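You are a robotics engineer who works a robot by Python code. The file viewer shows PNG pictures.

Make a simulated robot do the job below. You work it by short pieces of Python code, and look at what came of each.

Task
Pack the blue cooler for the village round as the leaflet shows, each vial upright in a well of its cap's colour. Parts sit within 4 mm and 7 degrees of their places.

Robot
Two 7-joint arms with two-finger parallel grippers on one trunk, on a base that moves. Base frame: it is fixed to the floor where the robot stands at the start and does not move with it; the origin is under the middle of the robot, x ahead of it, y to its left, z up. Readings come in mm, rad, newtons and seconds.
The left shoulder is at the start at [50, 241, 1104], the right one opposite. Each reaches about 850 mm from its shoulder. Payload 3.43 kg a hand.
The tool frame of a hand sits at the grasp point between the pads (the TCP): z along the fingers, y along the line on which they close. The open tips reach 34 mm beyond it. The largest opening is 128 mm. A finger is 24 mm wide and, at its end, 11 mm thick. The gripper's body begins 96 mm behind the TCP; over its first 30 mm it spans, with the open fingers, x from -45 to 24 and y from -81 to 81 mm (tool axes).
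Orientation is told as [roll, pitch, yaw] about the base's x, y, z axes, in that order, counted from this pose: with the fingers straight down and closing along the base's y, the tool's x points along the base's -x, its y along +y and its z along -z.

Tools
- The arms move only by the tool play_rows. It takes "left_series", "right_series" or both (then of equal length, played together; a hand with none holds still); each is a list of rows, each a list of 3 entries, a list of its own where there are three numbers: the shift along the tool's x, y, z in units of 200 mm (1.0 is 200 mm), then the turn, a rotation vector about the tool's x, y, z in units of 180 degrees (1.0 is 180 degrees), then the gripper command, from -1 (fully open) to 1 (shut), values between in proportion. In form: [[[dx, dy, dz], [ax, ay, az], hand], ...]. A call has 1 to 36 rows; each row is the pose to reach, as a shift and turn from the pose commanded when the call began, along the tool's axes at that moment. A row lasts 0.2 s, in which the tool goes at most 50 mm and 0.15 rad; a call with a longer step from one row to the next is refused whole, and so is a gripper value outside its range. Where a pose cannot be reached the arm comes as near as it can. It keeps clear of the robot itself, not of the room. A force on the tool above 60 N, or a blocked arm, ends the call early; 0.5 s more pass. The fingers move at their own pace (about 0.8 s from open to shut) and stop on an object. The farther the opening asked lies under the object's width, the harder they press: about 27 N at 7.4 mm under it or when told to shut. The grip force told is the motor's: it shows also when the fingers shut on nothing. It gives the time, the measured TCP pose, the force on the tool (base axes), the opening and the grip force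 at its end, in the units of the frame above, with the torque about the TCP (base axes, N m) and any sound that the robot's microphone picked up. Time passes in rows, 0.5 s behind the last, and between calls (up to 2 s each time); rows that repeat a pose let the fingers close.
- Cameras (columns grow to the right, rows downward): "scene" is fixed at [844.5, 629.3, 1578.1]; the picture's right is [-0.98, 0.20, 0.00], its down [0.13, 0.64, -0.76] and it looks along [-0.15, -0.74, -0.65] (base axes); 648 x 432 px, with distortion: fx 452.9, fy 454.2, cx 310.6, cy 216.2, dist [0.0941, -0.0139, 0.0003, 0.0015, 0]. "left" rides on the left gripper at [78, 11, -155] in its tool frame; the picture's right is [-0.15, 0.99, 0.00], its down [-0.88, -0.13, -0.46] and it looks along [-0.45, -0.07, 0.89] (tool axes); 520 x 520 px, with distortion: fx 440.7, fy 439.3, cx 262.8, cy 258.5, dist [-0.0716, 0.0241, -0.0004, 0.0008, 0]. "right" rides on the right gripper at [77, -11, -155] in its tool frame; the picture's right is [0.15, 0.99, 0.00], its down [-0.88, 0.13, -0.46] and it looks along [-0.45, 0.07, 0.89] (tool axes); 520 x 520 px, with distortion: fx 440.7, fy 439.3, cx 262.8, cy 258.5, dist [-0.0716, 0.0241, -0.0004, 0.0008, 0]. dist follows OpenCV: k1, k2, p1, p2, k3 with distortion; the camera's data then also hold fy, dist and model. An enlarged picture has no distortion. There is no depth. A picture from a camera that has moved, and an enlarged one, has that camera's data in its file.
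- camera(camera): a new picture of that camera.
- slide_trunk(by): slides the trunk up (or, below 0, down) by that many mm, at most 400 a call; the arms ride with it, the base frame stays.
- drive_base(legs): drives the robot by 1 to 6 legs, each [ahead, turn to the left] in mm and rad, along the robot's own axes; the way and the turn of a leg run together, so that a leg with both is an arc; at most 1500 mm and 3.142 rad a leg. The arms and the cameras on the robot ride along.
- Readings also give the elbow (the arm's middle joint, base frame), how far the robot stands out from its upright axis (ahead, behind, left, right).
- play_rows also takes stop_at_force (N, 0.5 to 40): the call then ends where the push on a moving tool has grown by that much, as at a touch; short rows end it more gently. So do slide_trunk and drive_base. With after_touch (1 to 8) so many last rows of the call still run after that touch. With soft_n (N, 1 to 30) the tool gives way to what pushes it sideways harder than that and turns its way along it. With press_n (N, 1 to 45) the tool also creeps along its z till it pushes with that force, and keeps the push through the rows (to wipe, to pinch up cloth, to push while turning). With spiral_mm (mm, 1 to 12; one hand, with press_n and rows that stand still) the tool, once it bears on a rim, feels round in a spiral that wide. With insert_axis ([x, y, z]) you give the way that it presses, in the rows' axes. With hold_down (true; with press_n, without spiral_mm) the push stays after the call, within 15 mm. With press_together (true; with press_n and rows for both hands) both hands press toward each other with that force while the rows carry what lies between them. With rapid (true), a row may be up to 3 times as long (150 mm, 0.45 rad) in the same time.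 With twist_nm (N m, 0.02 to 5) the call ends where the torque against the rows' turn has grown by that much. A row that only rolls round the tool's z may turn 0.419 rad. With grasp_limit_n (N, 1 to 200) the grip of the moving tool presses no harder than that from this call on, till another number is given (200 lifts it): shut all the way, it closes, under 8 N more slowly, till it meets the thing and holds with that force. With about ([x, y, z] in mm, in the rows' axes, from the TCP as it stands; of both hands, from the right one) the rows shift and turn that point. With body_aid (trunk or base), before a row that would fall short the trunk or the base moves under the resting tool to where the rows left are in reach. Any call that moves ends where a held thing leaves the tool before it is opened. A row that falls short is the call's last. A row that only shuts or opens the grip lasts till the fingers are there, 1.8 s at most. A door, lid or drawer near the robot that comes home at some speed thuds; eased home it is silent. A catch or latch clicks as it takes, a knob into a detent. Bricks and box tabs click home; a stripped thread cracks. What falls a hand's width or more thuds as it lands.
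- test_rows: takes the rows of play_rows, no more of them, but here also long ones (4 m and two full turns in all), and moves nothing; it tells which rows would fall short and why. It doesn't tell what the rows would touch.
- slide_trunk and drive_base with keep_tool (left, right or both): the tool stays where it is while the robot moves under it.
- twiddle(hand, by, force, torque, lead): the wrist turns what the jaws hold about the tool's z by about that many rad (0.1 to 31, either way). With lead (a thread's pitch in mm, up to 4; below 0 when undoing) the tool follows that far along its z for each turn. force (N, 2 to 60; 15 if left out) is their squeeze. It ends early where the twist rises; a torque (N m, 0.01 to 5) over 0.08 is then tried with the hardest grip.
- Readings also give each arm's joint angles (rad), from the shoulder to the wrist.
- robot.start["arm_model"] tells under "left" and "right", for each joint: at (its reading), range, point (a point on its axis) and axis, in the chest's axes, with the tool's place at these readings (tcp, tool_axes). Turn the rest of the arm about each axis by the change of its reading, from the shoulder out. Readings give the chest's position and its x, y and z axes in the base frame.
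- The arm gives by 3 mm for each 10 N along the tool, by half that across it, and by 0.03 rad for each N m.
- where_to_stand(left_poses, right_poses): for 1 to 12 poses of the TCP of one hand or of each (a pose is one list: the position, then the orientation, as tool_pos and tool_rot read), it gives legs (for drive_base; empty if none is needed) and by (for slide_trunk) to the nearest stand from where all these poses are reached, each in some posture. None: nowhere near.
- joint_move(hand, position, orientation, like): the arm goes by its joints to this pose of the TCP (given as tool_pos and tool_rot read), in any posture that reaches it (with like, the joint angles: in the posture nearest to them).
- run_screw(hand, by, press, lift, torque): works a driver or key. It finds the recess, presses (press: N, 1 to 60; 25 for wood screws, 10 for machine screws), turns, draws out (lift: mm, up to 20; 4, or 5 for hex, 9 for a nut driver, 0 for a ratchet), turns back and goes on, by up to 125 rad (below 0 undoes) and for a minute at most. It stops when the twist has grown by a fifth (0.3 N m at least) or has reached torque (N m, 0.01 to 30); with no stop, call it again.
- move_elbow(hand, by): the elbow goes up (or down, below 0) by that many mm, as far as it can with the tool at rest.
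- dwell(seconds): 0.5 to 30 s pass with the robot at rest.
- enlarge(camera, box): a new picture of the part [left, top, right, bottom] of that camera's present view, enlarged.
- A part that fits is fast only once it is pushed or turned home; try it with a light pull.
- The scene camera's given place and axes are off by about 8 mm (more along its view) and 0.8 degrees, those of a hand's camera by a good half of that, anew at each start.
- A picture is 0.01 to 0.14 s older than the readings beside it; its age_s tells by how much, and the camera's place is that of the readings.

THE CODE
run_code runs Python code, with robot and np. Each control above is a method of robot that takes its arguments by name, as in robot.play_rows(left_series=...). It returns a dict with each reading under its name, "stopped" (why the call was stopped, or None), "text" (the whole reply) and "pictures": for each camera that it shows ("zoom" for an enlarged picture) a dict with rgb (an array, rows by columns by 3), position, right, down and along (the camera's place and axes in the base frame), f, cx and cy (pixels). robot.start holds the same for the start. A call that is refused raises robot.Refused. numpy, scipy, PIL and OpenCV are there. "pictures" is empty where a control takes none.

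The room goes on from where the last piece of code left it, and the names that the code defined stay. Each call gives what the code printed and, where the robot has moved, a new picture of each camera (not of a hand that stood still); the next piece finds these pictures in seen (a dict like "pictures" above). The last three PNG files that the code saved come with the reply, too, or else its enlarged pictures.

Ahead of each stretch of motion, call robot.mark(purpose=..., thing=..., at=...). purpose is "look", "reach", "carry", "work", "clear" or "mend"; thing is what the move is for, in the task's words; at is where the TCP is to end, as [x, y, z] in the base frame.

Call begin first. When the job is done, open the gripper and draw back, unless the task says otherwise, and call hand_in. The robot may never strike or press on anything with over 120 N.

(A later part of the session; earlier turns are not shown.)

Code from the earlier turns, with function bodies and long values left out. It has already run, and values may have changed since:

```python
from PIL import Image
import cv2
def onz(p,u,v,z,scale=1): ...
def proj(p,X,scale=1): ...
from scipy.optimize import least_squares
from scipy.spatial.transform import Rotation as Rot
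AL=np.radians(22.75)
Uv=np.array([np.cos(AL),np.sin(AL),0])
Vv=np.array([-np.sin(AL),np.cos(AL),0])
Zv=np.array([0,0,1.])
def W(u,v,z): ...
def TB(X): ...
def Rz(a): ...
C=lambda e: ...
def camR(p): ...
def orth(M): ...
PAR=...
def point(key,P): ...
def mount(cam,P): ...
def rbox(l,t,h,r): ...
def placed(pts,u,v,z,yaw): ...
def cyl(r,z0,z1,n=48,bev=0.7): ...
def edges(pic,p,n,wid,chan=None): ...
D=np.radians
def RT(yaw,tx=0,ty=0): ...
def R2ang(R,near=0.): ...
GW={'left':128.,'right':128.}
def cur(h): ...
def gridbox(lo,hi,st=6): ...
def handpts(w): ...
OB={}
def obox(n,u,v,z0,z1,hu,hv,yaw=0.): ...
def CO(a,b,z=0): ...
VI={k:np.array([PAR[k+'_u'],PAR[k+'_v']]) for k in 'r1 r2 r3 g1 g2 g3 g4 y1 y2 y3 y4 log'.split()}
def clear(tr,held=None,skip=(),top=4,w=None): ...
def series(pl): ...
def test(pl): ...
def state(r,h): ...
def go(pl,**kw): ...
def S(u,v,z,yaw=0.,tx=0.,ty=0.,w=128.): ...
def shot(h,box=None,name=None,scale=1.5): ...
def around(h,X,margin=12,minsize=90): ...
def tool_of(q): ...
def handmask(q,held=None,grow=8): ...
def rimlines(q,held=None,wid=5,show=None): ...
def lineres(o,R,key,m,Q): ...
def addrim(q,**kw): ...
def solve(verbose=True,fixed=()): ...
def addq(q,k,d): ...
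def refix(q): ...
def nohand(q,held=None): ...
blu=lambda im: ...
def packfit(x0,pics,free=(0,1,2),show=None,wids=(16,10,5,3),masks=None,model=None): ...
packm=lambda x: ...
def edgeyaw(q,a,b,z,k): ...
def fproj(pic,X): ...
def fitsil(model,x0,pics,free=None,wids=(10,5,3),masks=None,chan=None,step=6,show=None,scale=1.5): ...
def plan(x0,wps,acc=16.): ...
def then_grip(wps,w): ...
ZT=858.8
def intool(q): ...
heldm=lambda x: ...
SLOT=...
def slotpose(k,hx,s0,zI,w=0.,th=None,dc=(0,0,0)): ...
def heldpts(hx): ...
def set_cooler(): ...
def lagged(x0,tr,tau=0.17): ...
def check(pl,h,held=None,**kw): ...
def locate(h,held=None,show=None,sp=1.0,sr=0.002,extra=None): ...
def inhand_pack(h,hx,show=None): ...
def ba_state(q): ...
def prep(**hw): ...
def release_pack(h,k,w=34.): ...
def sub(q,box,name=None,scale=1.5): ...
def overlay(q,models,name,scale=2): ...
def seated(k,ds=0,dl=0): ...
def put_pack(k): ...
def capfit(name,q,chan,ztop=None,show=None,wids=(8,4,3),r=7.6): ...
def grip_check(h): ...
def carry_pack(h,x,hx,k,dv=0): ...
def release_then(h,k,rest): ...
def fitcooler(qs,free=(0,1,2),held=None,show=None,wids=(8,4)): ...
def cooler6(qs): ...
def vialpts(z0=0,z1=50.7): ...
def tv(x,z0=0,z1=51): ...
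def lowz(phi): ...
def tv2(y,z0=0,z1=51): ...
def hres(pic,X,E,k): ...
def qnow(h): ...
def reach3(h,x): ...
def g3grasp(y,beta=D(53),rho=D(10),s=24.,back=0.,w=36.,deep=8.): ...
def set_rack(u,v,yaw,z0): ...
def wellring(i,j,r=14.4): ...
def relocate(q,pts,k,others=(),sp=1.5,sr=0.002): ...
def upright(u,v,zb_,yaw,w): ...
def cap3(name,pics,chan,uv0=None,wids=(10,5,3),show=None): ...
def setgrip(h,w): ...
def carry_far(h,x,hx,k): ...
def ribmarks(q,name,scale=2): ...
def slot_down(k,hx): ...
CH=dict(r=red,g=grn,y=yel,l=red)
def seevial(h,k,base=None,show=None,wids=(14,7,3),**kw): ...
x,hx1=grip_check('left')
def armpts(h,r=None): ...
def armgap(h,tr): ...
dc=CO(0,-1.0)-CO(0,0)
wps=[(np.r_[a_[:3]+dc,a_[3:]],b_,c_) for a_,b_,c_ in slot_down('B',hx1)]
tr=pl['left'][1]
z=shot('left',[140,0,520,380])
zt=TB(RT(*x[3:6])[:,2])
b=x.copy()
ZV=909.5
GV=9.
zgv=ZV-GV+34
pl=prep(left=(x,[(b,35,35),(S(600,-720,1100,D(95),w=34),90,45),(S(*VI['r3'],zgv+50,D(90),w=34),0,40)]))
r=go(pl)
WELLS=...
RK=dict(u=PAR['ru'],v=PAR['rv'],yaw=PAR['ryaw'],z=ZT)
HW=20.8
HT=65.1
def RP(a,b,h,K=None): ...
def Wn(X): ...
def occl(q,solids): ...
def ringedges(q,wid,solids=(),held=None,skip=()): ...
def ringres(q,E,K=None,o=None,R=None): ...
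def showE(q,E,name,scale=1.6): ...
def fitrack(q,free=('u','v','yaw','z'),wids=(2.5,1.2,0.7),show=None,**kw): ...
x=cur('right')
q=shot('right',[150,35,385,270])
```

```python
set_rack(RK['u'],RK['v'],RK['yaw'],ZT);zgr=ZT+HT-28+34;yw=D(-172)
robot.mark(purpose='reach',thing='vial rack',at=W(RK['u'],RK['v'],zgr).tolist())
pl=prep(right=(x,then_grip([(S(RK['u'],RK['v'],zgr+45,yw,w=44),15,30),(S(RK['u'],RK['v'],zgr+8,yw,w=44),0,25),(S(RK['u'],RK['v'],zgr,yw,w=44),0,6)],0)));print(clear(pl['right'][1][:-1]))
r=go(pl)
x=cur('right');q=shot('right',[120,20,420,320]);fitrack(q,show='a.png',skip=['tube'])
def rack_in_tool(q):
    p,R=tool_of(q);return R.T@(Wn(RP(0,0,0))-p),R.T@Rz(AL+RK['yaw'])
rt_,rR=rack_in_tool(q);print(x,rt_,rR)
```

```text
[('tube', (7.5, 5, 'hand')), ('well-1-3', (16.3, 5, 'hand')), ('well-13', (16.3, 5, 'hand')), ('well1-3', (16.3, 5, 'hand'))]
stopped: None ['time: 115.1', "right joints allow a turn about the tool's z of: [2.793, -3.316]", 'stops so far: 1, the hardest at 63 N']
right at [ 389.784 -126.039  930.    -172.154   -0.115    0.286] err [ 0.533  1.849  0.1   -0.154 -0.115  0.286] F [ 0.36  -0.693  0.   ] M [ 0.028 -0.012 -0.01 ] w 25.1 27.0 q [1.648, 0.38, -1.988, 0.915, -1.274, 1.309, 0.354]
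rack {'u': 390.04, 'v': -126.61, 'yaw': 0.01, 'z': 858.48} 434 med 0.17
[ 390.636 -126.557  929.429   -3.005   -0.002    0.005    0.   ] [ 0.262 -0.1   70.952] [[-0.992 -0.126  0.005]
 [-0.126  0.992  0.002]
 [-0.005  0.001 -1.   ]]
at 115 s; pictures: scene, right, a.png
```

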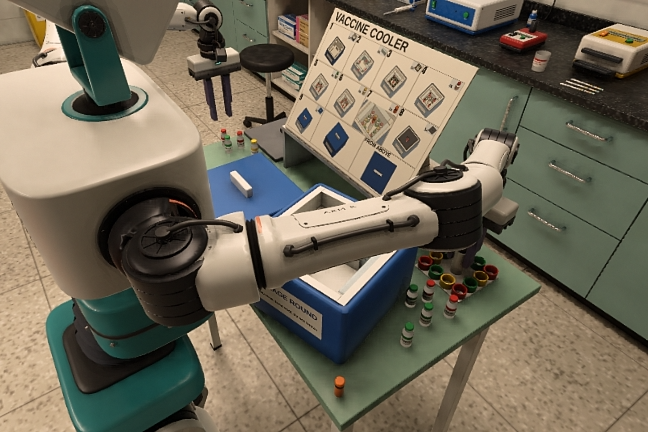

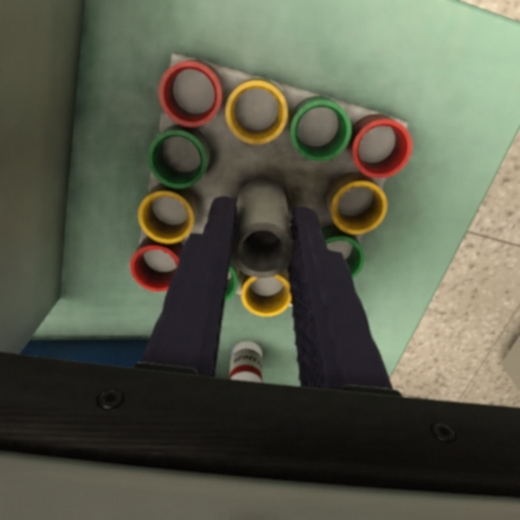

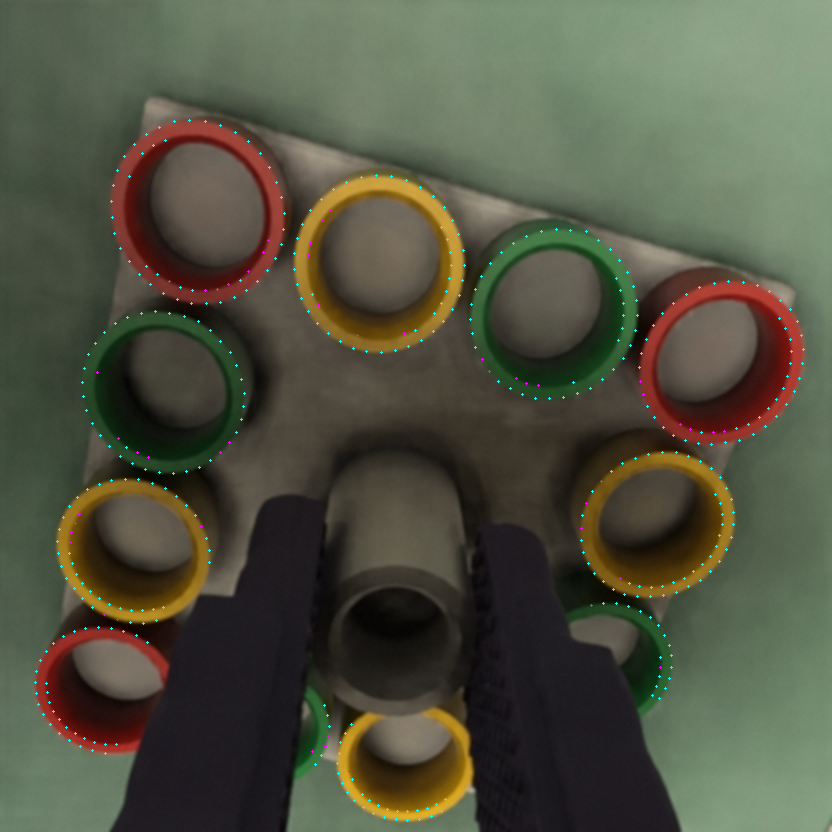

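```python
for k in [k for k in OB if k.startswith(('well','plate','tube'))]: del OB[k]
def rackpose(z,da=0.,db=0.,w=0.):
    R=Rz(AL+PAR['cyaw'])@rR.T;return np.r_[CO(da,db,z)-TB(R@rt_),R2ang(R,-np.pi),w]
rheld=gridbox((-61,-61,0),(61,61,21),6)@rR.T+rt_
hov=rackpose(984);top=hov.copy();top[2]=1115
pl=prep(right=(x,[(S(x[0]+8,x[1]+4,1115,x[3],w=0),55,40),(S(540,-165,1120,D(-166),w=0),50,45),(top,40,40),(hov,0,25)]));check(pl,'right',rheld,w=25,skip=['table'],top=6);test(pl)
```

```text
right [('inR', (16.2, 30, 'held')), ('inF', (16.2, 30, 'held')), ('inL', (16.2, 30, 'held')), ('inB', (16.2, 30, 'held')), ('board', (16.4, 54, 'held')), ('post11', (17.1, 30, 'held'))]
rows 15 | every row is in reach
at 115 s; pictures: scene
```

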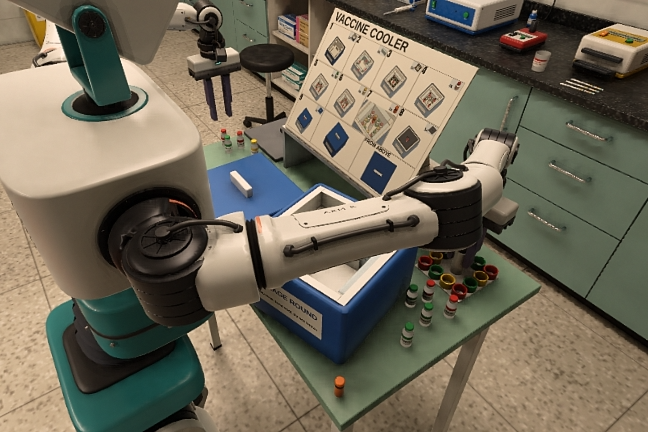

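```python
pl=prep(right=(x,[(S(x[0]+8,x[1]+6,1120,x[3],w=0),55,40),(S(545,-150,1123,D(-166),w=0),50,45),(top+[0,0,5,0,0,0,0],40,40),(hov,0,25)]));check(pl,'right',rheld,w=25,skip=['table','inR','inF','inL','inB'],top=6)
robot.mark(purpose='carry',thing='vial rack',at=W(*rackpose(PAR['zf'])[:3]).tolist())
r=go(pl)
x,q=locate('right',rheld,show='a.png',sp=2)
z=sub(q,[120,20,420,320]);p,R=tool_of(z);c=TB(p+R@rt_);Rr=R@rR;RK.update(u=c[0],v=c[1],z=c[2],yaw=np.arctan2(Rr[1,0],Rr[0,0])-AL);print(RK)
fitrack(z,show='b.png',skip=['tube']);print(CO(0,0),PAR['cyaw']);print(rack_in_tool(z))
```

```text
right [('post11', (17.1, 30, 'held')), ('post1-1', (17.1, 30, 'held')), ('post-11', (17.1, 30, 'held')), ('post-1-1', (17.1, 30, 'held')), ('r1', (23.2, 5, 'held')), ('wallB', (23.5, 49, 'held'))]
stopped: None ['time: 118.6', "right joints allow a turn about the tool's z of: [2.443, -4.014]", 'stops so far: 1, the hardest at 63 N']
right at [ 649.782 -232.138 1057.3   -155.481    0.229    0.115] err [ 0.271  0.216  2.35   0.08   0.335 -0.16 ] F [ 0.976 -0.518 -1.2  ] M [-0.015  0.017  0.   ] w 25.1 26.8 q [2.077, 0.604, -1.874, 2.101, -1.21, 1.365, 0.981]
locate right lines 6 rms 0.51 shift [ 0.1  0.9 -0.8] [-0.    0.02  0.02] -> [ 649.8 -231.3 1055.8]
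{'u': np.float64(649.5785568946287), 'v': np.float64(-231.7340277020181), 'yaw': np.float64(0.30116791854199104), 'z': np.float64(984.8299385552851)}
rack {'u': 649.54, 'v': -231.65, 'yaw': 0.301, 'z': 984.69} 454 med 0.20
[ 648.95  -232.574    0.   ] 0.3002709316061999
(array([ 0.264, -0.007, 71.088]), array([[-0.992, -0.126,  0.002],
       [-0.126,  0.992, -0.003],
       [-0.002, -0.004, -1.   ]]))
at 119 s; pictures: scene, right, a.png, b.png
```

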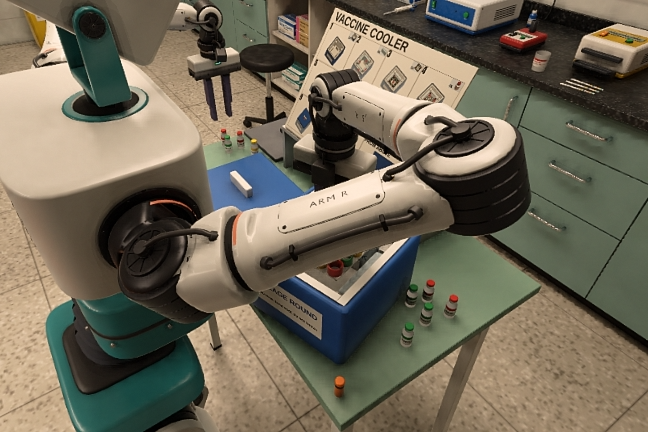

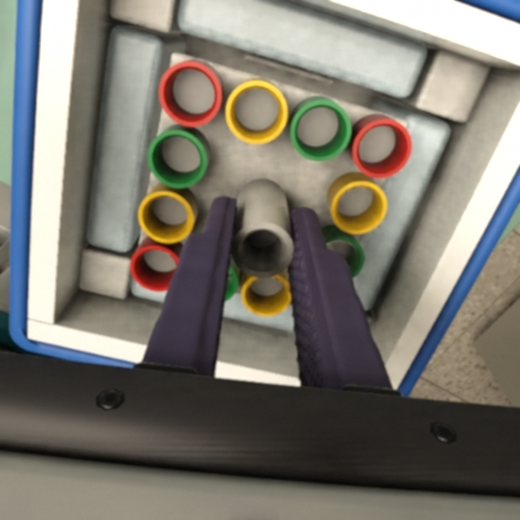

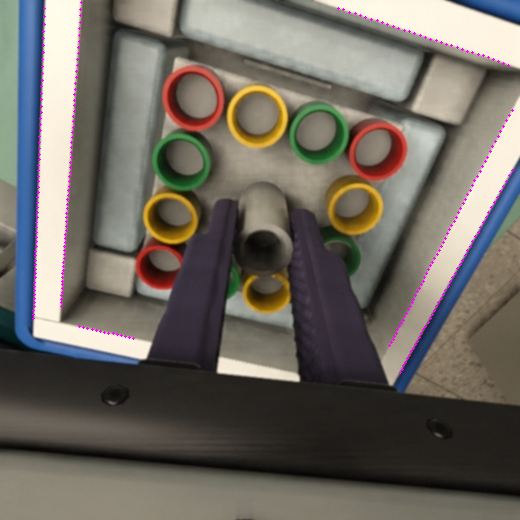

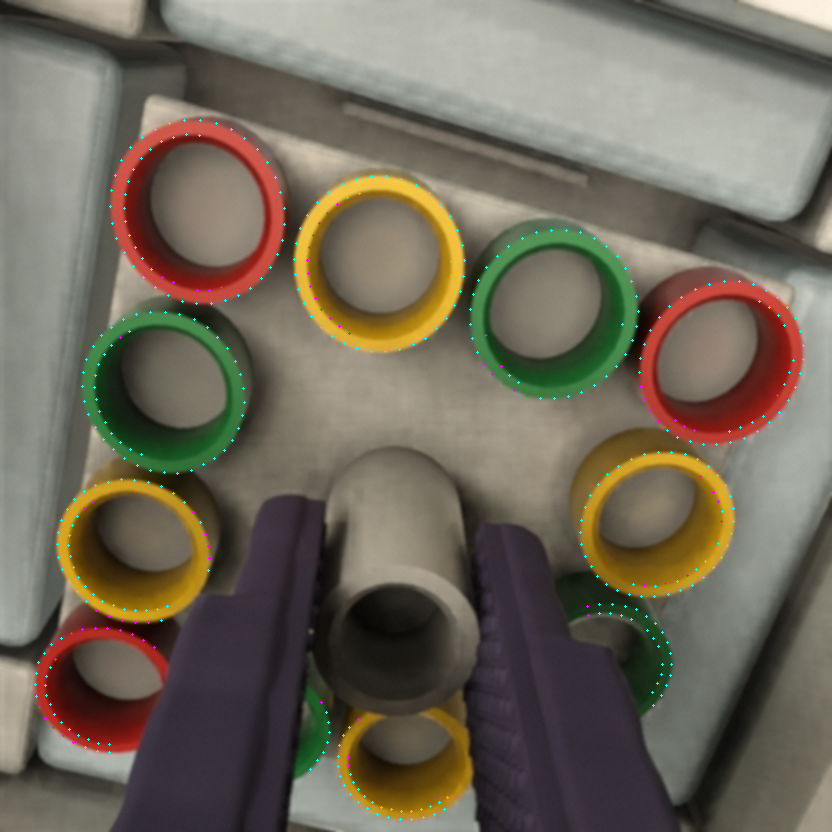

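```python
rt_=np.array([0.26,-0.05,71.0]);rR=orth((rR+rack_in_tool(z)[1])/2)
pl=prep(right=(x,[(rackpose(972),5,10),(rackpose(PAR['zf']+6),0,12),(rackpose(PAR['zf']-2),0,2.5)]))
r=go(pl,stop_at_force=3.5)
x,q=locate('right',rheld,show='a.png',sp=2)
z=sub(q,[120,20,420,320]);p,R=tool_of(z);c=TB(p+R@rt_);Rr=R@rR;RK.update(u=c[0],v=c[1],z=c[2],yaw=np.arctan2(Rr[1,0],Rr[0,0])-AL)
fitrack(z,skip=['tube']);print(CO(0,0,PAR['zf']),PAR['cyaw']);ribmarks(z,'b.png')
```

```text
stopped: stopped in row 12 (right hand): the force on the tool changed by as much as was asked; the commanded pose now lies on the row's line, as far along as the tool got ['time: 123.7', "right joints allow a turn about the tool's z of: [1.92, -4.014]", 'stops so far: 1, the hardest at 63 N', "stopped in row 12 (right hand): the force on the tool changed by as much as was asked; the commanded pose now lies on the row's line, as far along as the tool got"]
right at [ 648.191 -231.796  956.5   -155.481    0.229    0.115] err [-1.175  0.476  3.197  0.075  0.186 -0.082] F [-0.592  0.14  -0.9  ] M [ 0.012  0.028 -0.02 ] w 25.0 27.9 q [1.908, 0.56, -2.032, 2.122, -1.461, 1.187, 1.058]
numpy/_core/fromnumeric.py:3860: RuntimeWarning: Mean of empty slice.
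  return _methods._mean(a, axis=axis, dtype=dtype,
numpy/_core/_methods.py:144: RuntimeWarning: invalid value encountered in scalar divide
  ret = ret.dtype.type(ret / rcount)
locate right lines 0 rms nan shift [-0. -0.  0.] [ 0. -0. -0.] -> [ 647.6 -232.7  955.9]
rack {'u': 647.06, 'v': -233.07, 'yaw': 0.2997, 'z': 885.45} 400 med 0.18
[ 648.95  -232.574  884.305] 0.3002709316061999
at 124 s; pictures: scene, right, a.png, b.png
```

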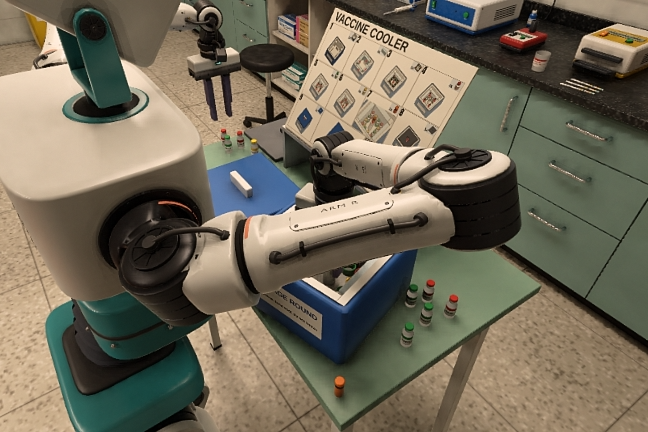

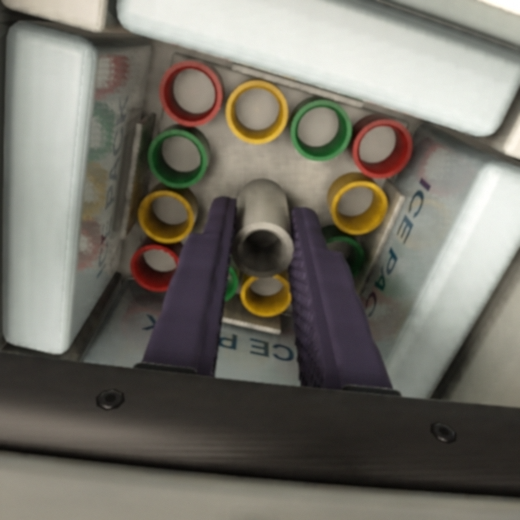

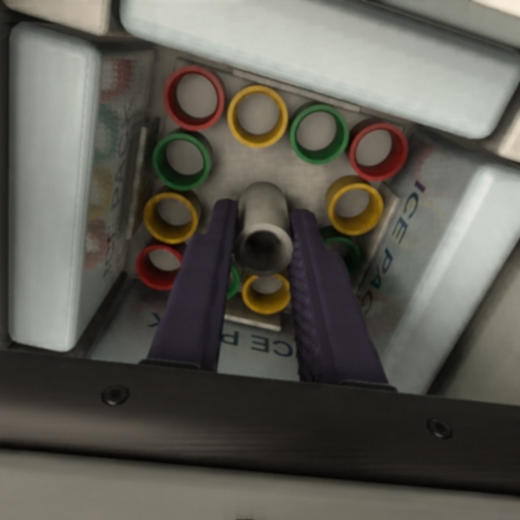

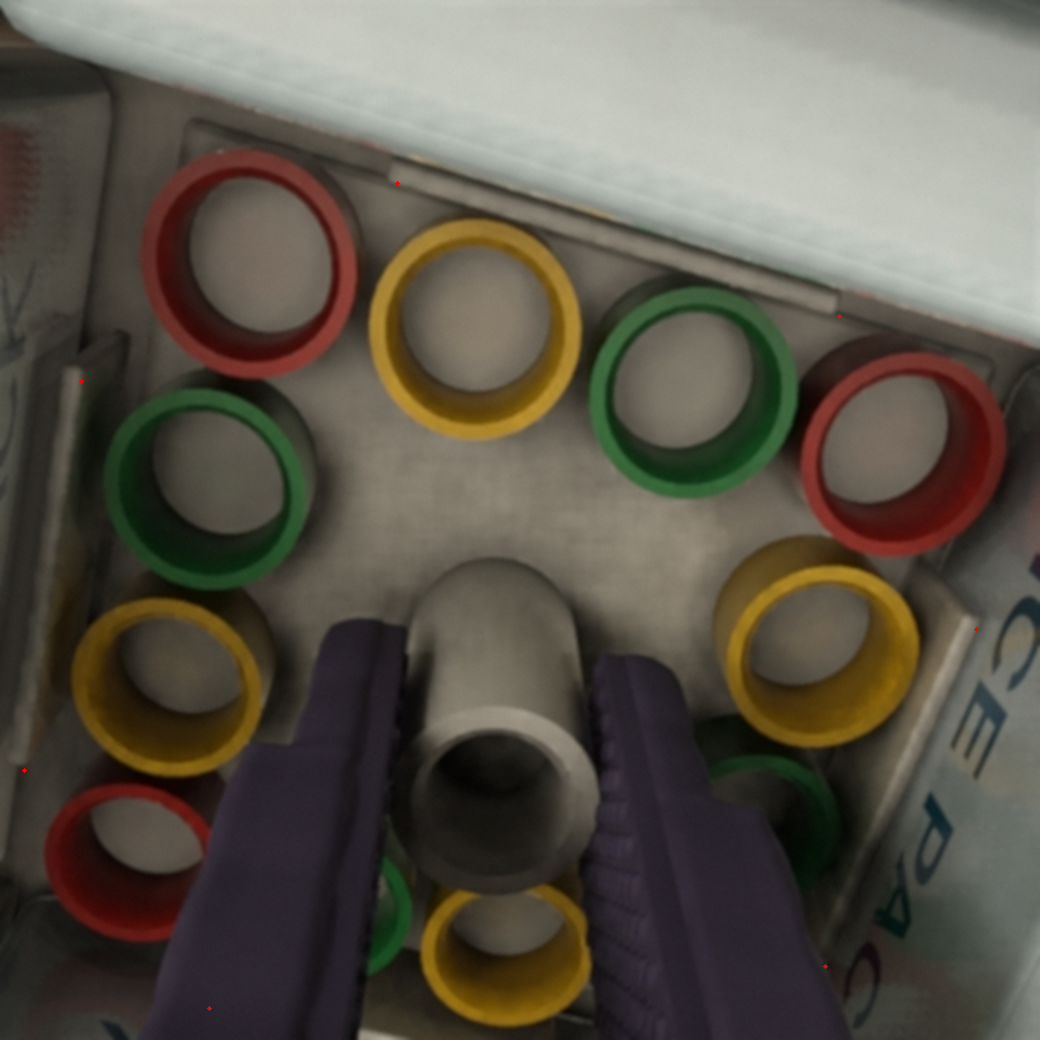

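```python
rp=lambda e:point(C(e),PAR)
x=relocate(z,[(rp('-ri-rt/2,-L,zb'),(393,172)),(rp('-ri-rt/2,L,zb'),(837,302)),(rp('-L,-ri-rt/2,zb'),(73,369)),(rp('L,-ri-rt/2,zb'),(17,760)),(rp('-L,ri+rt/2,zb'),(970,620))],2,sp=2.5)
fitrack(z,skip=['tube']);print(CO(0,0,PAR['zf']),PAR['cyaw'])
robot.mark(purpose='clear',thing='vial rack',at=W(640,-225,1080).tolist())
r=setgrip('right',40)
z2=sub(z,[120,20,420,320]);fitrack(z2,show='a.png')
```

```text
relocate [0.816 1.419 0.068] [ 0.377 -0.026  1.552] rms 1.16
rack {'u': 647.88, 'v': -231.63, 'yaw': 0.3013, 'z': 885.53} 400 med 0.18
[ 648.95  -232.574  884.305] 0.3002709316061999
grip 124.5 None 40.1 0.0 F [ 0.461 -0.193 -0.1  ] []
rack {'u': 647.87, 'v': -231.64, 'yaw': 0.3024, 'z': 884.87} 427 med 0.21
at 125 s; pictures: scene, right, a.png
```

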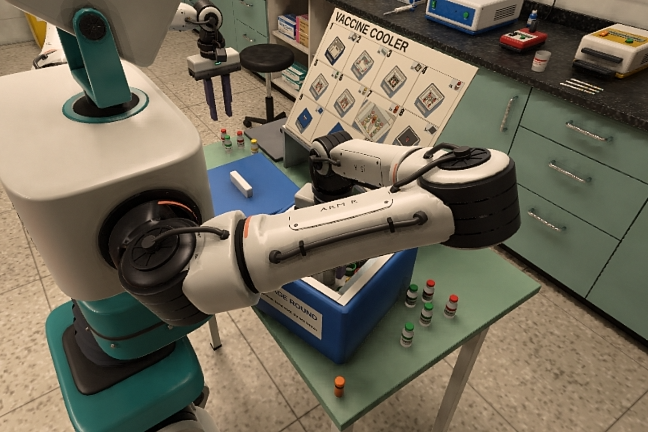

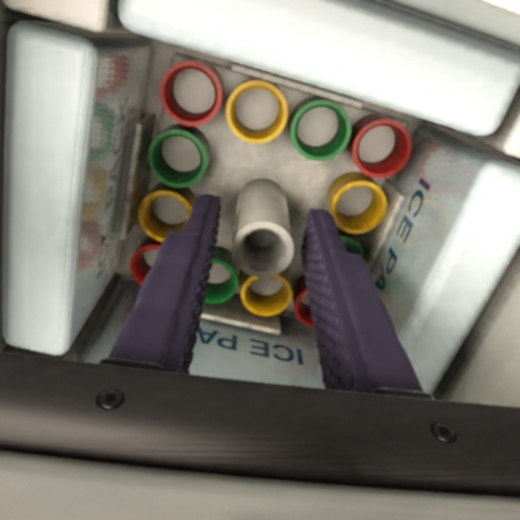

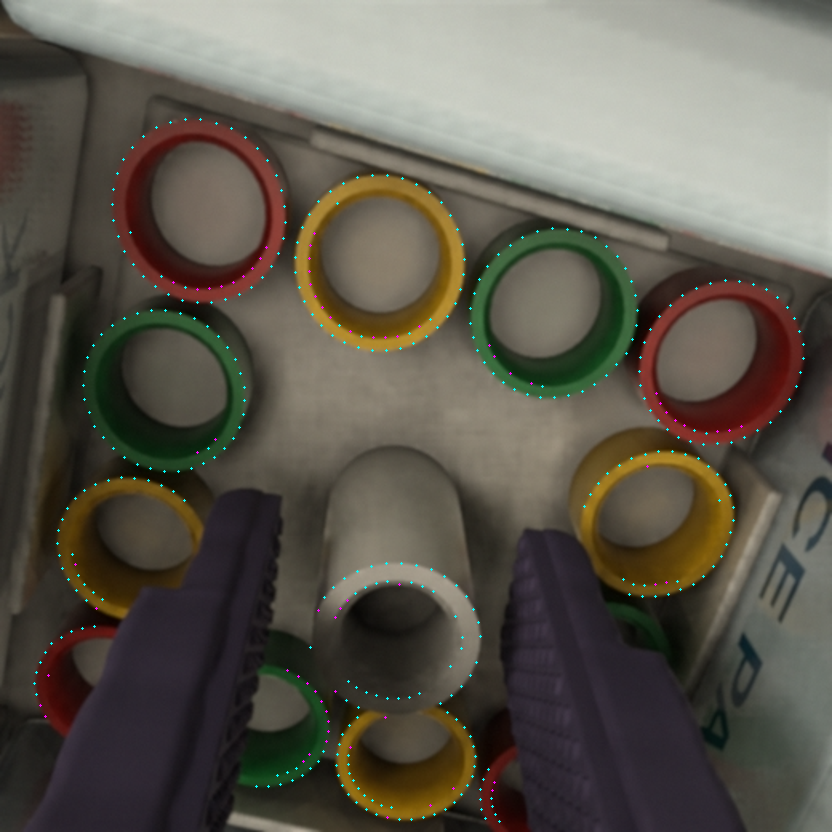

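```python
RK['z']=884.8
set_rack(RK['u'],RK['v'],RK['yaw'],RK['z'])
for k,off in dict(R=80.1,F=81.5,L=82.9,B=82.9).items():
    n,yaw,sg=SLOT[k];c=CO(*(n*off));obox('in'+k,c[0],c[1],PAR['zf'],PAR['zf']+85,65,14.6,yaw+PAR['cyaw'])
x[6]=40
def out_to(h,x,tgt,zc=1080.,w=32.,first=None):
    zt=TB(RT(*x[3:6])[:,2]);b=x.copy();b[:3]-=zt*(zc-x[2]);b[6]=x[6] if first is None else first
    t=tgt.copy();t[2]=zc;t[6]=w;d=np.linalg.norm(t[:2]-b[:2])
    wps=[(b,28,38),(t,min(d*0.45,45 if d<300 else 110),45),(np.r_[tgt[:6],w],0,35)]
    def f(x0):
        tr=plan(x0,wps)
        if first is None: return tr
        o=x0.copy();o[6]=first;return np.vstack([o,tr])
    return prep(**{h:(x,f)})
pl=out_to('right',x,S(*VI['r1'],zgv+50,D(-130)));check(pl,'right',top=5);test(pl)
r=go(pl)
xl=cur('left')
for k in('r3','r4','g4','y3'): print(k,VI[k],seevial('left',k))
xr=cur('right')
for k in('r1','r2','g1'): print(k,VI[k],seevial('right',k))
```

```text
right [('tube', (5.5, 38, 'hand')), ('well13', (16.2, 0, 'hand')), ('well-13', (16.4, 34, 'hand')), ('well-1-3', (16.5, 34, 'hand')), ('well1-3', (16.6, 0, 'hand'))]
rows 14 | every row is in reach
stopped: None ['time: 127.8', "right joints allow a turn about the tool's z of: [3.316, -2.793]", 'stops so far: 1, the hardest at 63 N']
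right at [ 486.631  -57.998  985.6   -130.328   -0.401   -0.   ] err [ 0.768 -2.101  1.1   -0.328 -0.401 -0.   ] F [-0.286 -0.422  0.1  ] M [0.022 0.001 0.   ] w 31.9 0.0 q [1.827, 0.822, -1.948, 1.534, -1.395, 1.395, -0.19]
r3 [ 579.481 -860.276] (array([ 579.5  , -859.159,    7.778]), 0.24, 171)
r4 [ 545.681 -823.246] (array([ 545.702, -822.028,    7.784]), 0.24, 182)
g4 [ 586.365 -820.918] (array([ 586.438, -819.665,    7.75 ]), 0.31, 183)
y3 [ 533.986 -760.821] (array([ 532.979, -759.041,    7.81 ]), 0.22, 170)
r1 [485.863 -55.897] (array([485.798, -57.161,   7.74 ]), 0.26, 169)
r2 [ 494.907 -106.102] (array([ 494.98 , -107.434,    7.744]), 0.23, 183)
g1 [538.496 -67.713] (array([538.604, -69.182,   7.615]), 0.32, 103)
at 128 s; pictures: scene, right, 263_zoom.png, 264_zoom.png, 265_zoom.png
```

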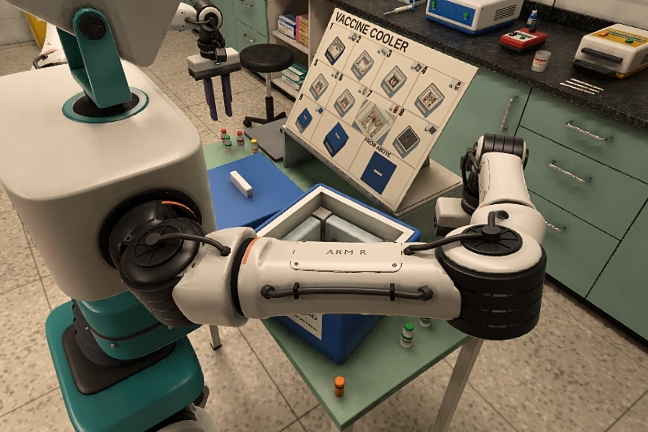

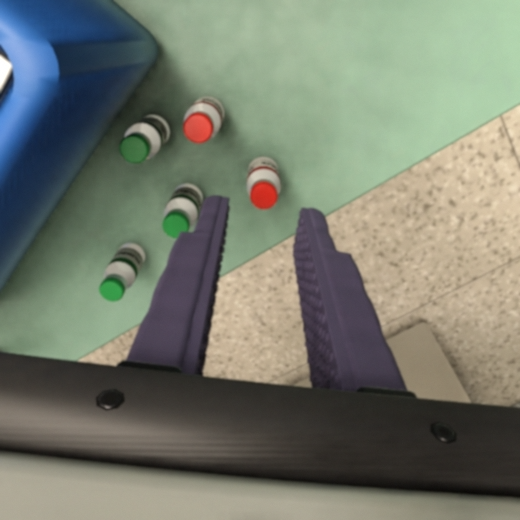

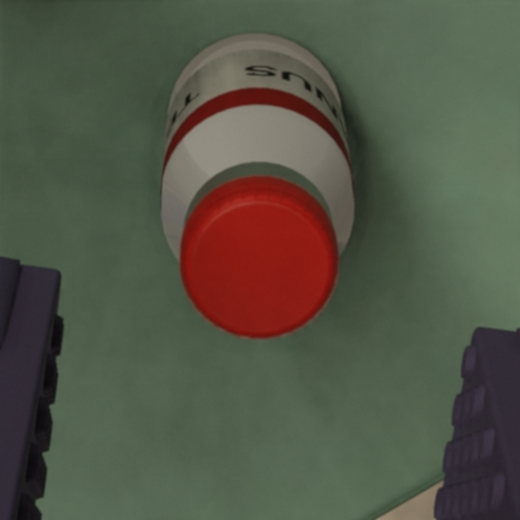

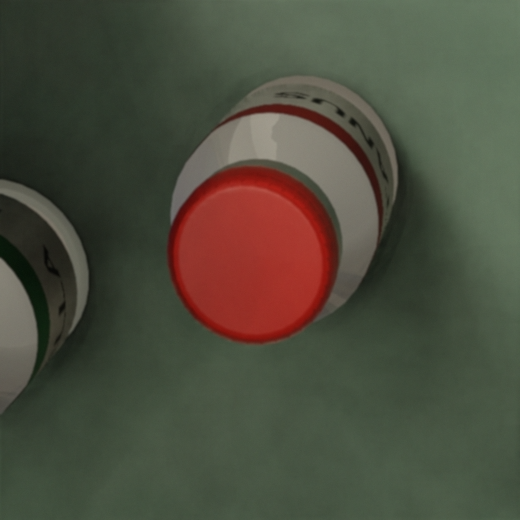

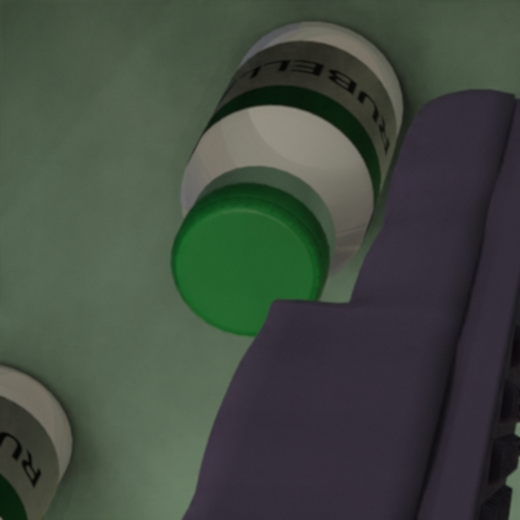

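```python
HV={};NAME=dict(r='red vial',g='green vial',y='yellow vial',l='orange temperature logger')
def vial_in_hand(h,k,ztop,show=None,x0=(0,0),r_=7.72,hc=4.5):
    z=shot(h,[215,150,315,250] if ztop>20 else [210,160,320,270])
    m=lambda x:cyl(r_,-hc,0)*[1,1,-1]+[x[0],x[1],x[2]]
    x_,e,n=fitsil(m,[*x0,ztop],[intool(z)],free=[0,1],wids=(16,8,4),chan=CH[k[0]],step=3,show=show,scale=1.2);return x_,round(e,2),n
def pick_vial(h,k,wg=11.):
    x=cur(h);x_,e,n=seevial(h,k);print('seen',k,x_,e,n);assert abs(x_[2]-7.7)<0.35 and e<0.8 and np.linalg.norm(x_[:2]-VI[k])<5
    t=S(x_[0],x_[1],zgv,x[3],w=GW[h]);u=t.copy();u[2]+=22;v=t.copy();v[2]+=6
    pl=prep(**{h:(x,then_grip([(u,12,25),(v,0,22),(t,0,6)],wg))});c=clear(pl[h][1][:-1],skip=[k]);print(c);assert c[0][1][0]>3
    robot.mark(purpose='reach',thing=NAME[k[0]],at=W(*t[:3]).tolist())
    r=go(pl);del OB[k];x=cur(h);hv,e,n=vial_in_hand(h,k,x[2]-ZV,show='a.png');print('in hand',hv,e,n);HV[h]=(k,hv);return x
x=pick_vial('left','r3')
```

```text
seen r3 [ 579.5   -859.156    7.779] 0.24 171
[('r4', (14.0, 4, 'hand')), ('g4', (16.2, 3, 'hand')), ('table', (42.5, 4, 'hand')), ('pad', (51.8, 4, 'hand'))]
stopped: None ['time: 130.1', "left joints allow a turn about the tool's z of: [1.571, -4.363]", 'stops so far: 1, the hardest at 63 N']
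left at [ 579.923 -860.835  935.1     90.157    0.      -0.172] err [ 0.423 -1.679  0.6    0.04   0.    -0.172] F [-0.321  0.785  0.8  ] M [-0.006 -0.041  0.03 ] w 14.8 13.8 q [1.88, 1.326, -2.114, 1.506, -1.484, 1.335, -1.431]
in hand [ 0.533 -0.183 25.409] 0.74 150
at 130 s; pictures: scene, left, a.png
```

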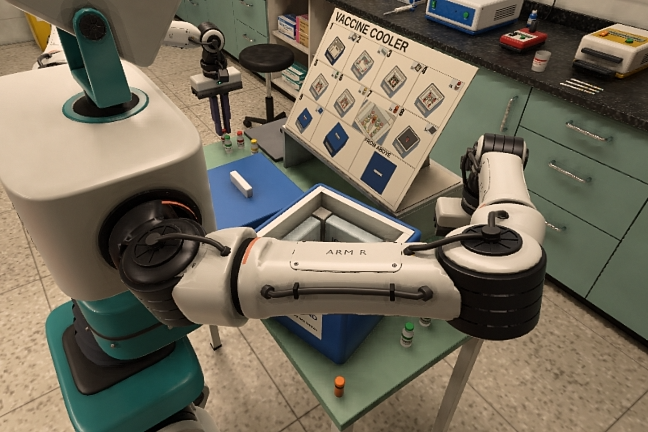

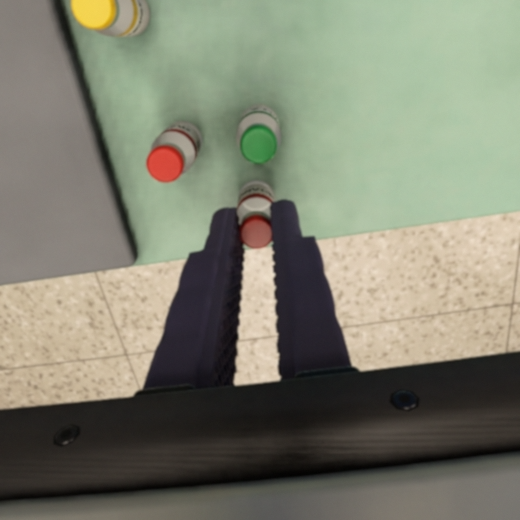

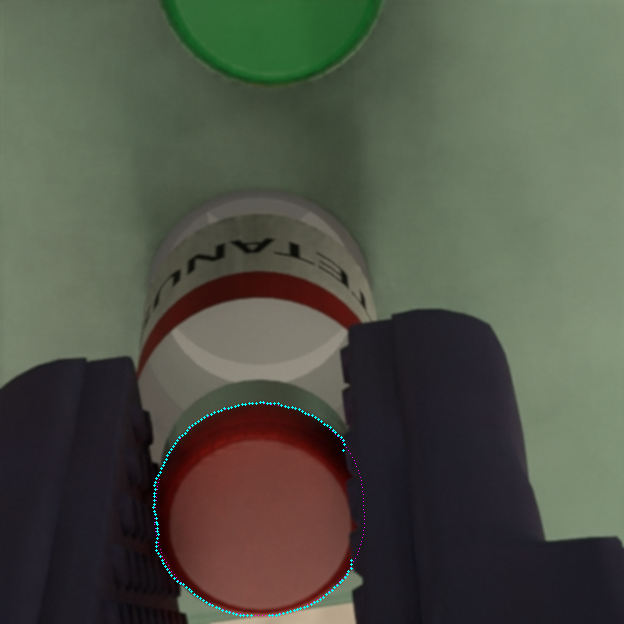

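```python
VH=50.7
def base_fit(h,hv,show=None):
    z=shot(h,[210,160,310,260]);it=intool(z)
    m=lambda x:cyl(10,0,2,bev=0.6)+[x[0],x[1],hv[2]+VH-2]
    top=lambda p,n:n[:,1]<-0.35
    x_,e,n=fitsil(m,hv[:2],[it],wids=(10,5,3),masks=[top],step=3,show=show,scale=1.2);return x_,round(e,2),n
def heldvial(hv,bs=None):
    p=vialpts()*[1,1,-1]+[hv[0],hv[1],hv[2]+VH]
    if bs is not None: p[:,:2]+=(np.array(bs)-hv[:2])*((p[:,2]-hv[2])/VH)[:,None]
    return p
SIDE={'R':np.array([0,1.]),'L':np.array([0,-1.]),'F':np.array([1.,0]),'B':np.array([-1.,0])}
def wellpose(ij,side,yawrel,bs,hv,hb,out=0.,tilt=3.,w=11.):
    """TCP state with the vial's foot hb above the plate's underside, 'out' mm outward of the well's middle"""
    n=SIDE[side];nn=RP(*n,0)-RP(0,0,0);yaw=RK['yaw']+D(yawrel)
    sg=1 if TB(RT(yaw,0.1,0)[:,2])@nn>0 else -1;R=RT(yaw,sg*D(tilt),0)
    P=RP(ij[0]*15.5,ij[1]*15.5,hb)+nn*out-TB(R@np.array([bs[0],bs[1],hv[2]+VH]))
    return np.r_[P,yaw,sg*D(tilt),0,w]
JOB={}
def carry_vial(h,x,ij,side,yawrel,tilt=3.,run=True,hb=46):
    k,hv=HV[h];bs,e,n=base_fit(h,hv);print('foot',bs,e,n)
    if n<15 or np.linalg.norm(bs-hv[:2])>1.5: bs=hv[:2].copy()
    JOB[h]=dict(ij=ij,side=side,yawrel=yawrel,bs=bs,hv=hv,tilt=tilt,w=GW[h]);J=JOB[h]
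    hov=wellpose(hb=hb,out=-2,**J);top=hov.copy();top[2]=1112;cen=RP(0,0,0);top[:2]+=(cen[:2]-top[:2])*0.22
    d=np.linalg.norm(top[:2]-x[:2]);up=x.copy();up[6]=GW[h]
    if d>300:
        up[2]=1060;m=top.copy();m[:2]=x[:2]+(top[:2]-x[:2])*0.55;m[2]=1115;m[3:6]=x[3:6]+(top[3:6]-x[3:6])*0.6
        wps=[(up,55,42),(m,80,46),(top,45,46),(hov,0,30)]
    else:
        up[2]=1112;up[3]+=(top[3]-x[3])*0.15;wps=[(up,45,42),(top,45,46),(hov,0,30)]
    pl=prep(**{h:(x,wps)});c=clear(lagged(*pl[h]),heldvial(hv),w=15,skip=['table'],top=4);g_=armgap(h,pl[h][1]);print(c,'arm gap',g_);test(pl)
    assert c[0][1][0]>2.5 and g_>10
    if not run: return pl
    robot.mark(purpose='carry',thing=NAME[k[0]],at=W(*wellpose(hb=4,**J)[:3]).tolist())
    return go(pl)
PLACED={}
def solids():
    out=[cyl(10,RK['z']+3,RK['z']+3+VH)+Wn(RP(i*15.5,j*15.5,0))*[1,1,0] for i,j in PLACED]
    for k in 'RFLB':
        c,h_,R=OB['in'+k];out.append(Wn(gridbox(-h_,h_,999)@R.T+c))
    for k in 'RFLB':
        c,h_,R=OB['wall'+k];out.append(Wn(gridbox(-h_,h_,999)@R.T+c))
    return out
def locate_rack(h,held=None,show=None,sp=2.0,sr=0.002):
    x0=cur(h);q=shot(h,around(h,Wn(np.array([RP(a*61,b*61,HW) for a in(1,-1) for b in(1,-1)])),margin=4))
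    p0,Rm0=tool_of(q);t,Rm=mount(h,PAR);y=np.zeros(6)
    pose=lambda y:(p0+y[:3],Rot.from_rotvec(y[3:]/1000).as_matrix()@Rm0)
    for wid in (3.0,1.8,0.9,0.7):
        E=ringedges(q,wid,solids=[X for X in solids()],held=held)
        def res(y):
            p,R=pose(y);return np.r_[ringres(q,E,None,p+R@t,R@Rm)/0.6,y[:3]/sp,y[3:]/1000/sr]
        f=least_squares(res,y,loss='cauchy',f_scale=max(0.5,wid/2));y=f.x;p,R=pose(y);Rc=R@Rm;q.update(position=p+R@t,right=Rc[:,0],down=Rc[:,1],along=Rc[:,2])
    x=np.r_[TB(p),R2ang(R,x0[3]),GW[h]];med=np.median(np.abs(ringres(q,E)))
    print('rack-locate',len(E),'med %.2f'%med,'shift',np.round(x[:3]-x0[:3],1),np.round(np.degrees(x[3:6]-x0[3:6]),2))
    if show: showE(q,E,show)
    q['med']=med;q['n']=len(E);return x,q
def hoverlook(h):
    k,hv=HV[h];x,q=locate_rack(h,heldvial(hv),show='a.png')
    hv2,e,n=vial_in_hand(h,k,hv[2],x0=hv[:2]);print('cap now',hv2[:2],'was',hv[:2],e)
    z=sub(q,[190,120,330,260]);p,R=tool_of(z);J=JOB[h]
    overlay(z,[heldvial(hv,J['bs'])[:80]@R.T+p,cyl(11.5,RK['z']+HW-2.01,RK['z']+HW-2,bev=.001)+Wn(RP(J['ij'][0]*15.5,J['ij'][1]*15.5,0))*[1,1,0]],'b.png',1.4)
    print('off target',(x-wellpose(hb=46,out=-2,**J))[:3]);return x,q,hv2
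r=carry_vial('left',x,(-3,-3),'L',0)
x,q,hv2=hoverlook('left')
```

```text
foot [ 0.115 -0.295] 0.75 63
[('inB', (9.4, 47, 'hand')), ('inL', (9.5, 47, 'hand')), ('post-1-1', (11.5, 47, 'hand')), ('r4', (16.8, 48, 'hand'))] arm gap 65
rows 21 | every row is in reach
stopped: None ['time: 134.7', "left joints allow a turn about the tool's z of: [1.571, -3.665]", 'stops so far: 1, the hardest at 63 N']
left at [ 615.489 -283.145 1007.4     17.507   -2.75    -0.057] err [-0.039  1.335  0.58   0.181  0.25  -0.057] F [-0.033 -0.854 -0.4  ] M [ 0.001 -0.022  0.02 ] w 14.8 14.2 q [1.88, -0.017, -1.834, 1.541, -1.236, 1.372, -1.375]
rack-locate 511 med 0.20 shift [-0.2  0.6 -1.8] [ 0.27 -0.06 -0.  ]
cap now [ 0.616 -0.017] was [ 0.533 -0.183] 0.84
off target [-0.163  1.023 -1.175]
at 135 s; pictures: scene, left, a.png, b.png
```

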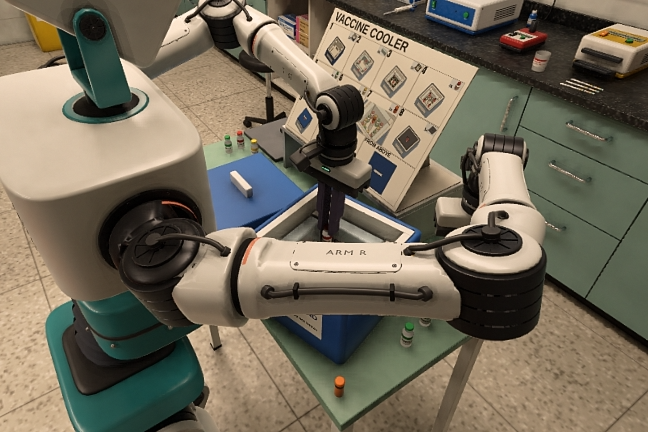

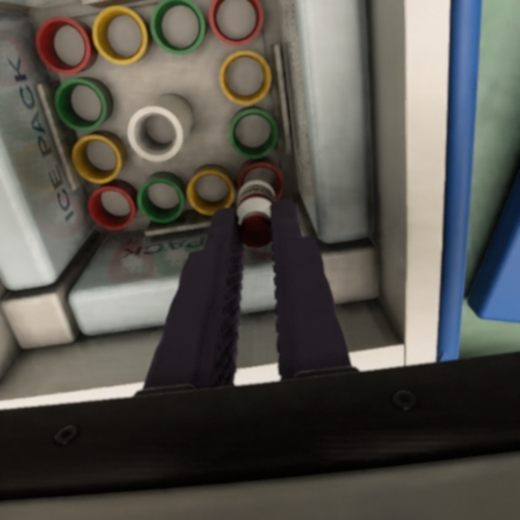

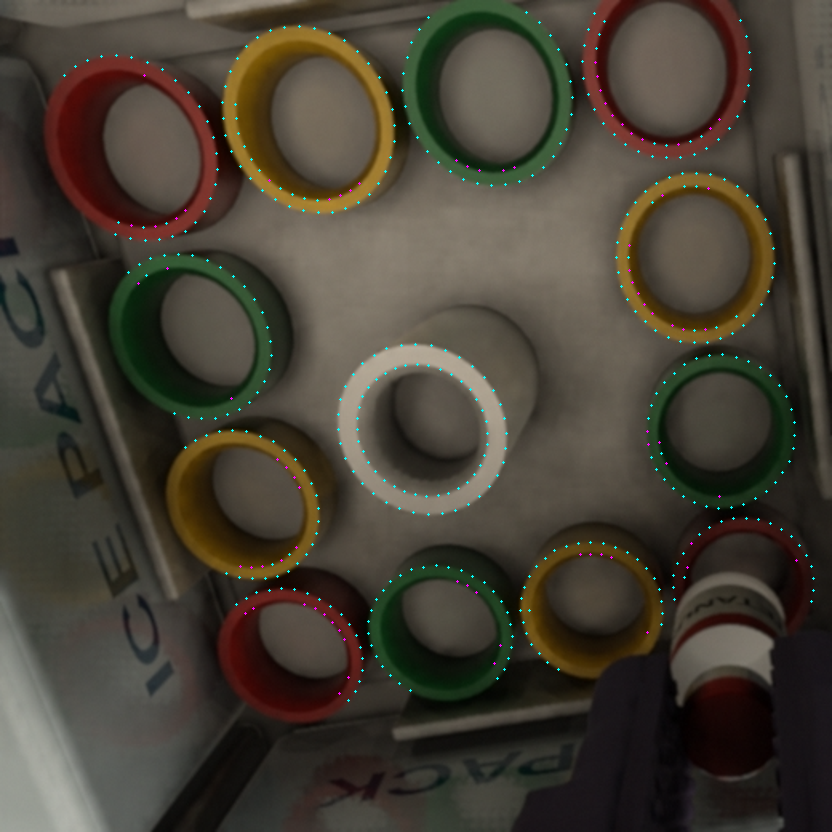

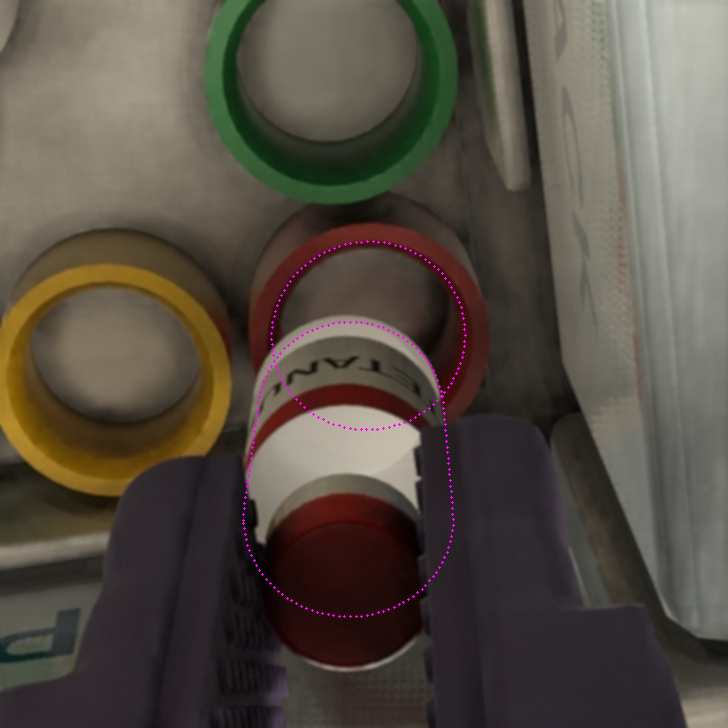

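```python
def base_fit(h,hv,show=None,chan=lambda im:im[...,2]):
    z=shot(h,[210,160,310,260]);it=intool(z)
    m=lambda x:cyl(10,0,2,bev=0.6)+[x[0],x[1],hv[2]+VH-2]
    x_,e,n=fitsil(m,hv[:2],[it],wids=(12,6,3),masks=[lambda p,n:n[:,1]<-0.3],step=3,show=show,scale=1.2,chan=chan);return x_,round(e,2),n
def lower_vial(h,x,hb=4.0,show='c.png'):
    J=JOB[h];bs,e,n=base_fit(h,J['hv'],show);print('foot',bs,e,n)
    if n>=20 and np.linalg.norm(bs-J['hv'][:2])<2 and e<1.0: J['bs']=bs
    tl=np.tan(D(J['tilt']))
    pl=prep(**{h:(x,[(wellpose(hb=HW+9,out=0,**J),4,8),(wellpose(hb=HW-2,out=0.1,**J),2,6),(wellpose(hb=hb,out=7.5*tl,**J),0,6)])})
    print(clear(pl[h][1],w=14.8,top=3),clear(pl[h][1][-1:],w=20,top=2))
    return go(pl,stop_at_force=3)
r=lower_vial('left',x)
```

```text
foot [ 0.94  -0.638] 0.22 77
[('inL', (5.2, 6, 'hand')), ('inB', (7.5, 6, 'hand')), ('post-1-1', (7.8, 6, 'hand'))] [('inL', (3.1, 0, 'hand')), ('post-1-1', (7.2, 0, 'hand'))]
stopped: None ['time: 136.7', "left joints allow a turn about the tool's z of: [1.571, -3.84]", 'stops so far: 1, the hardest at 63 N']
left at [ 615.284 -288.806  966.6     16.877   -2.807   -0.057] err [-0.271 -1.47   1.762 -0.449  0.193 -0.057] F [ 0.071  0.946 -0.3  ] M [0.012 0.028 0.   ] w 14.8 14.0 q [1.812, -0.016, -1.89, 1.555, -1.302, 1.309, -1.37]
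at 137 s; pictures: scene, left, c.png
```

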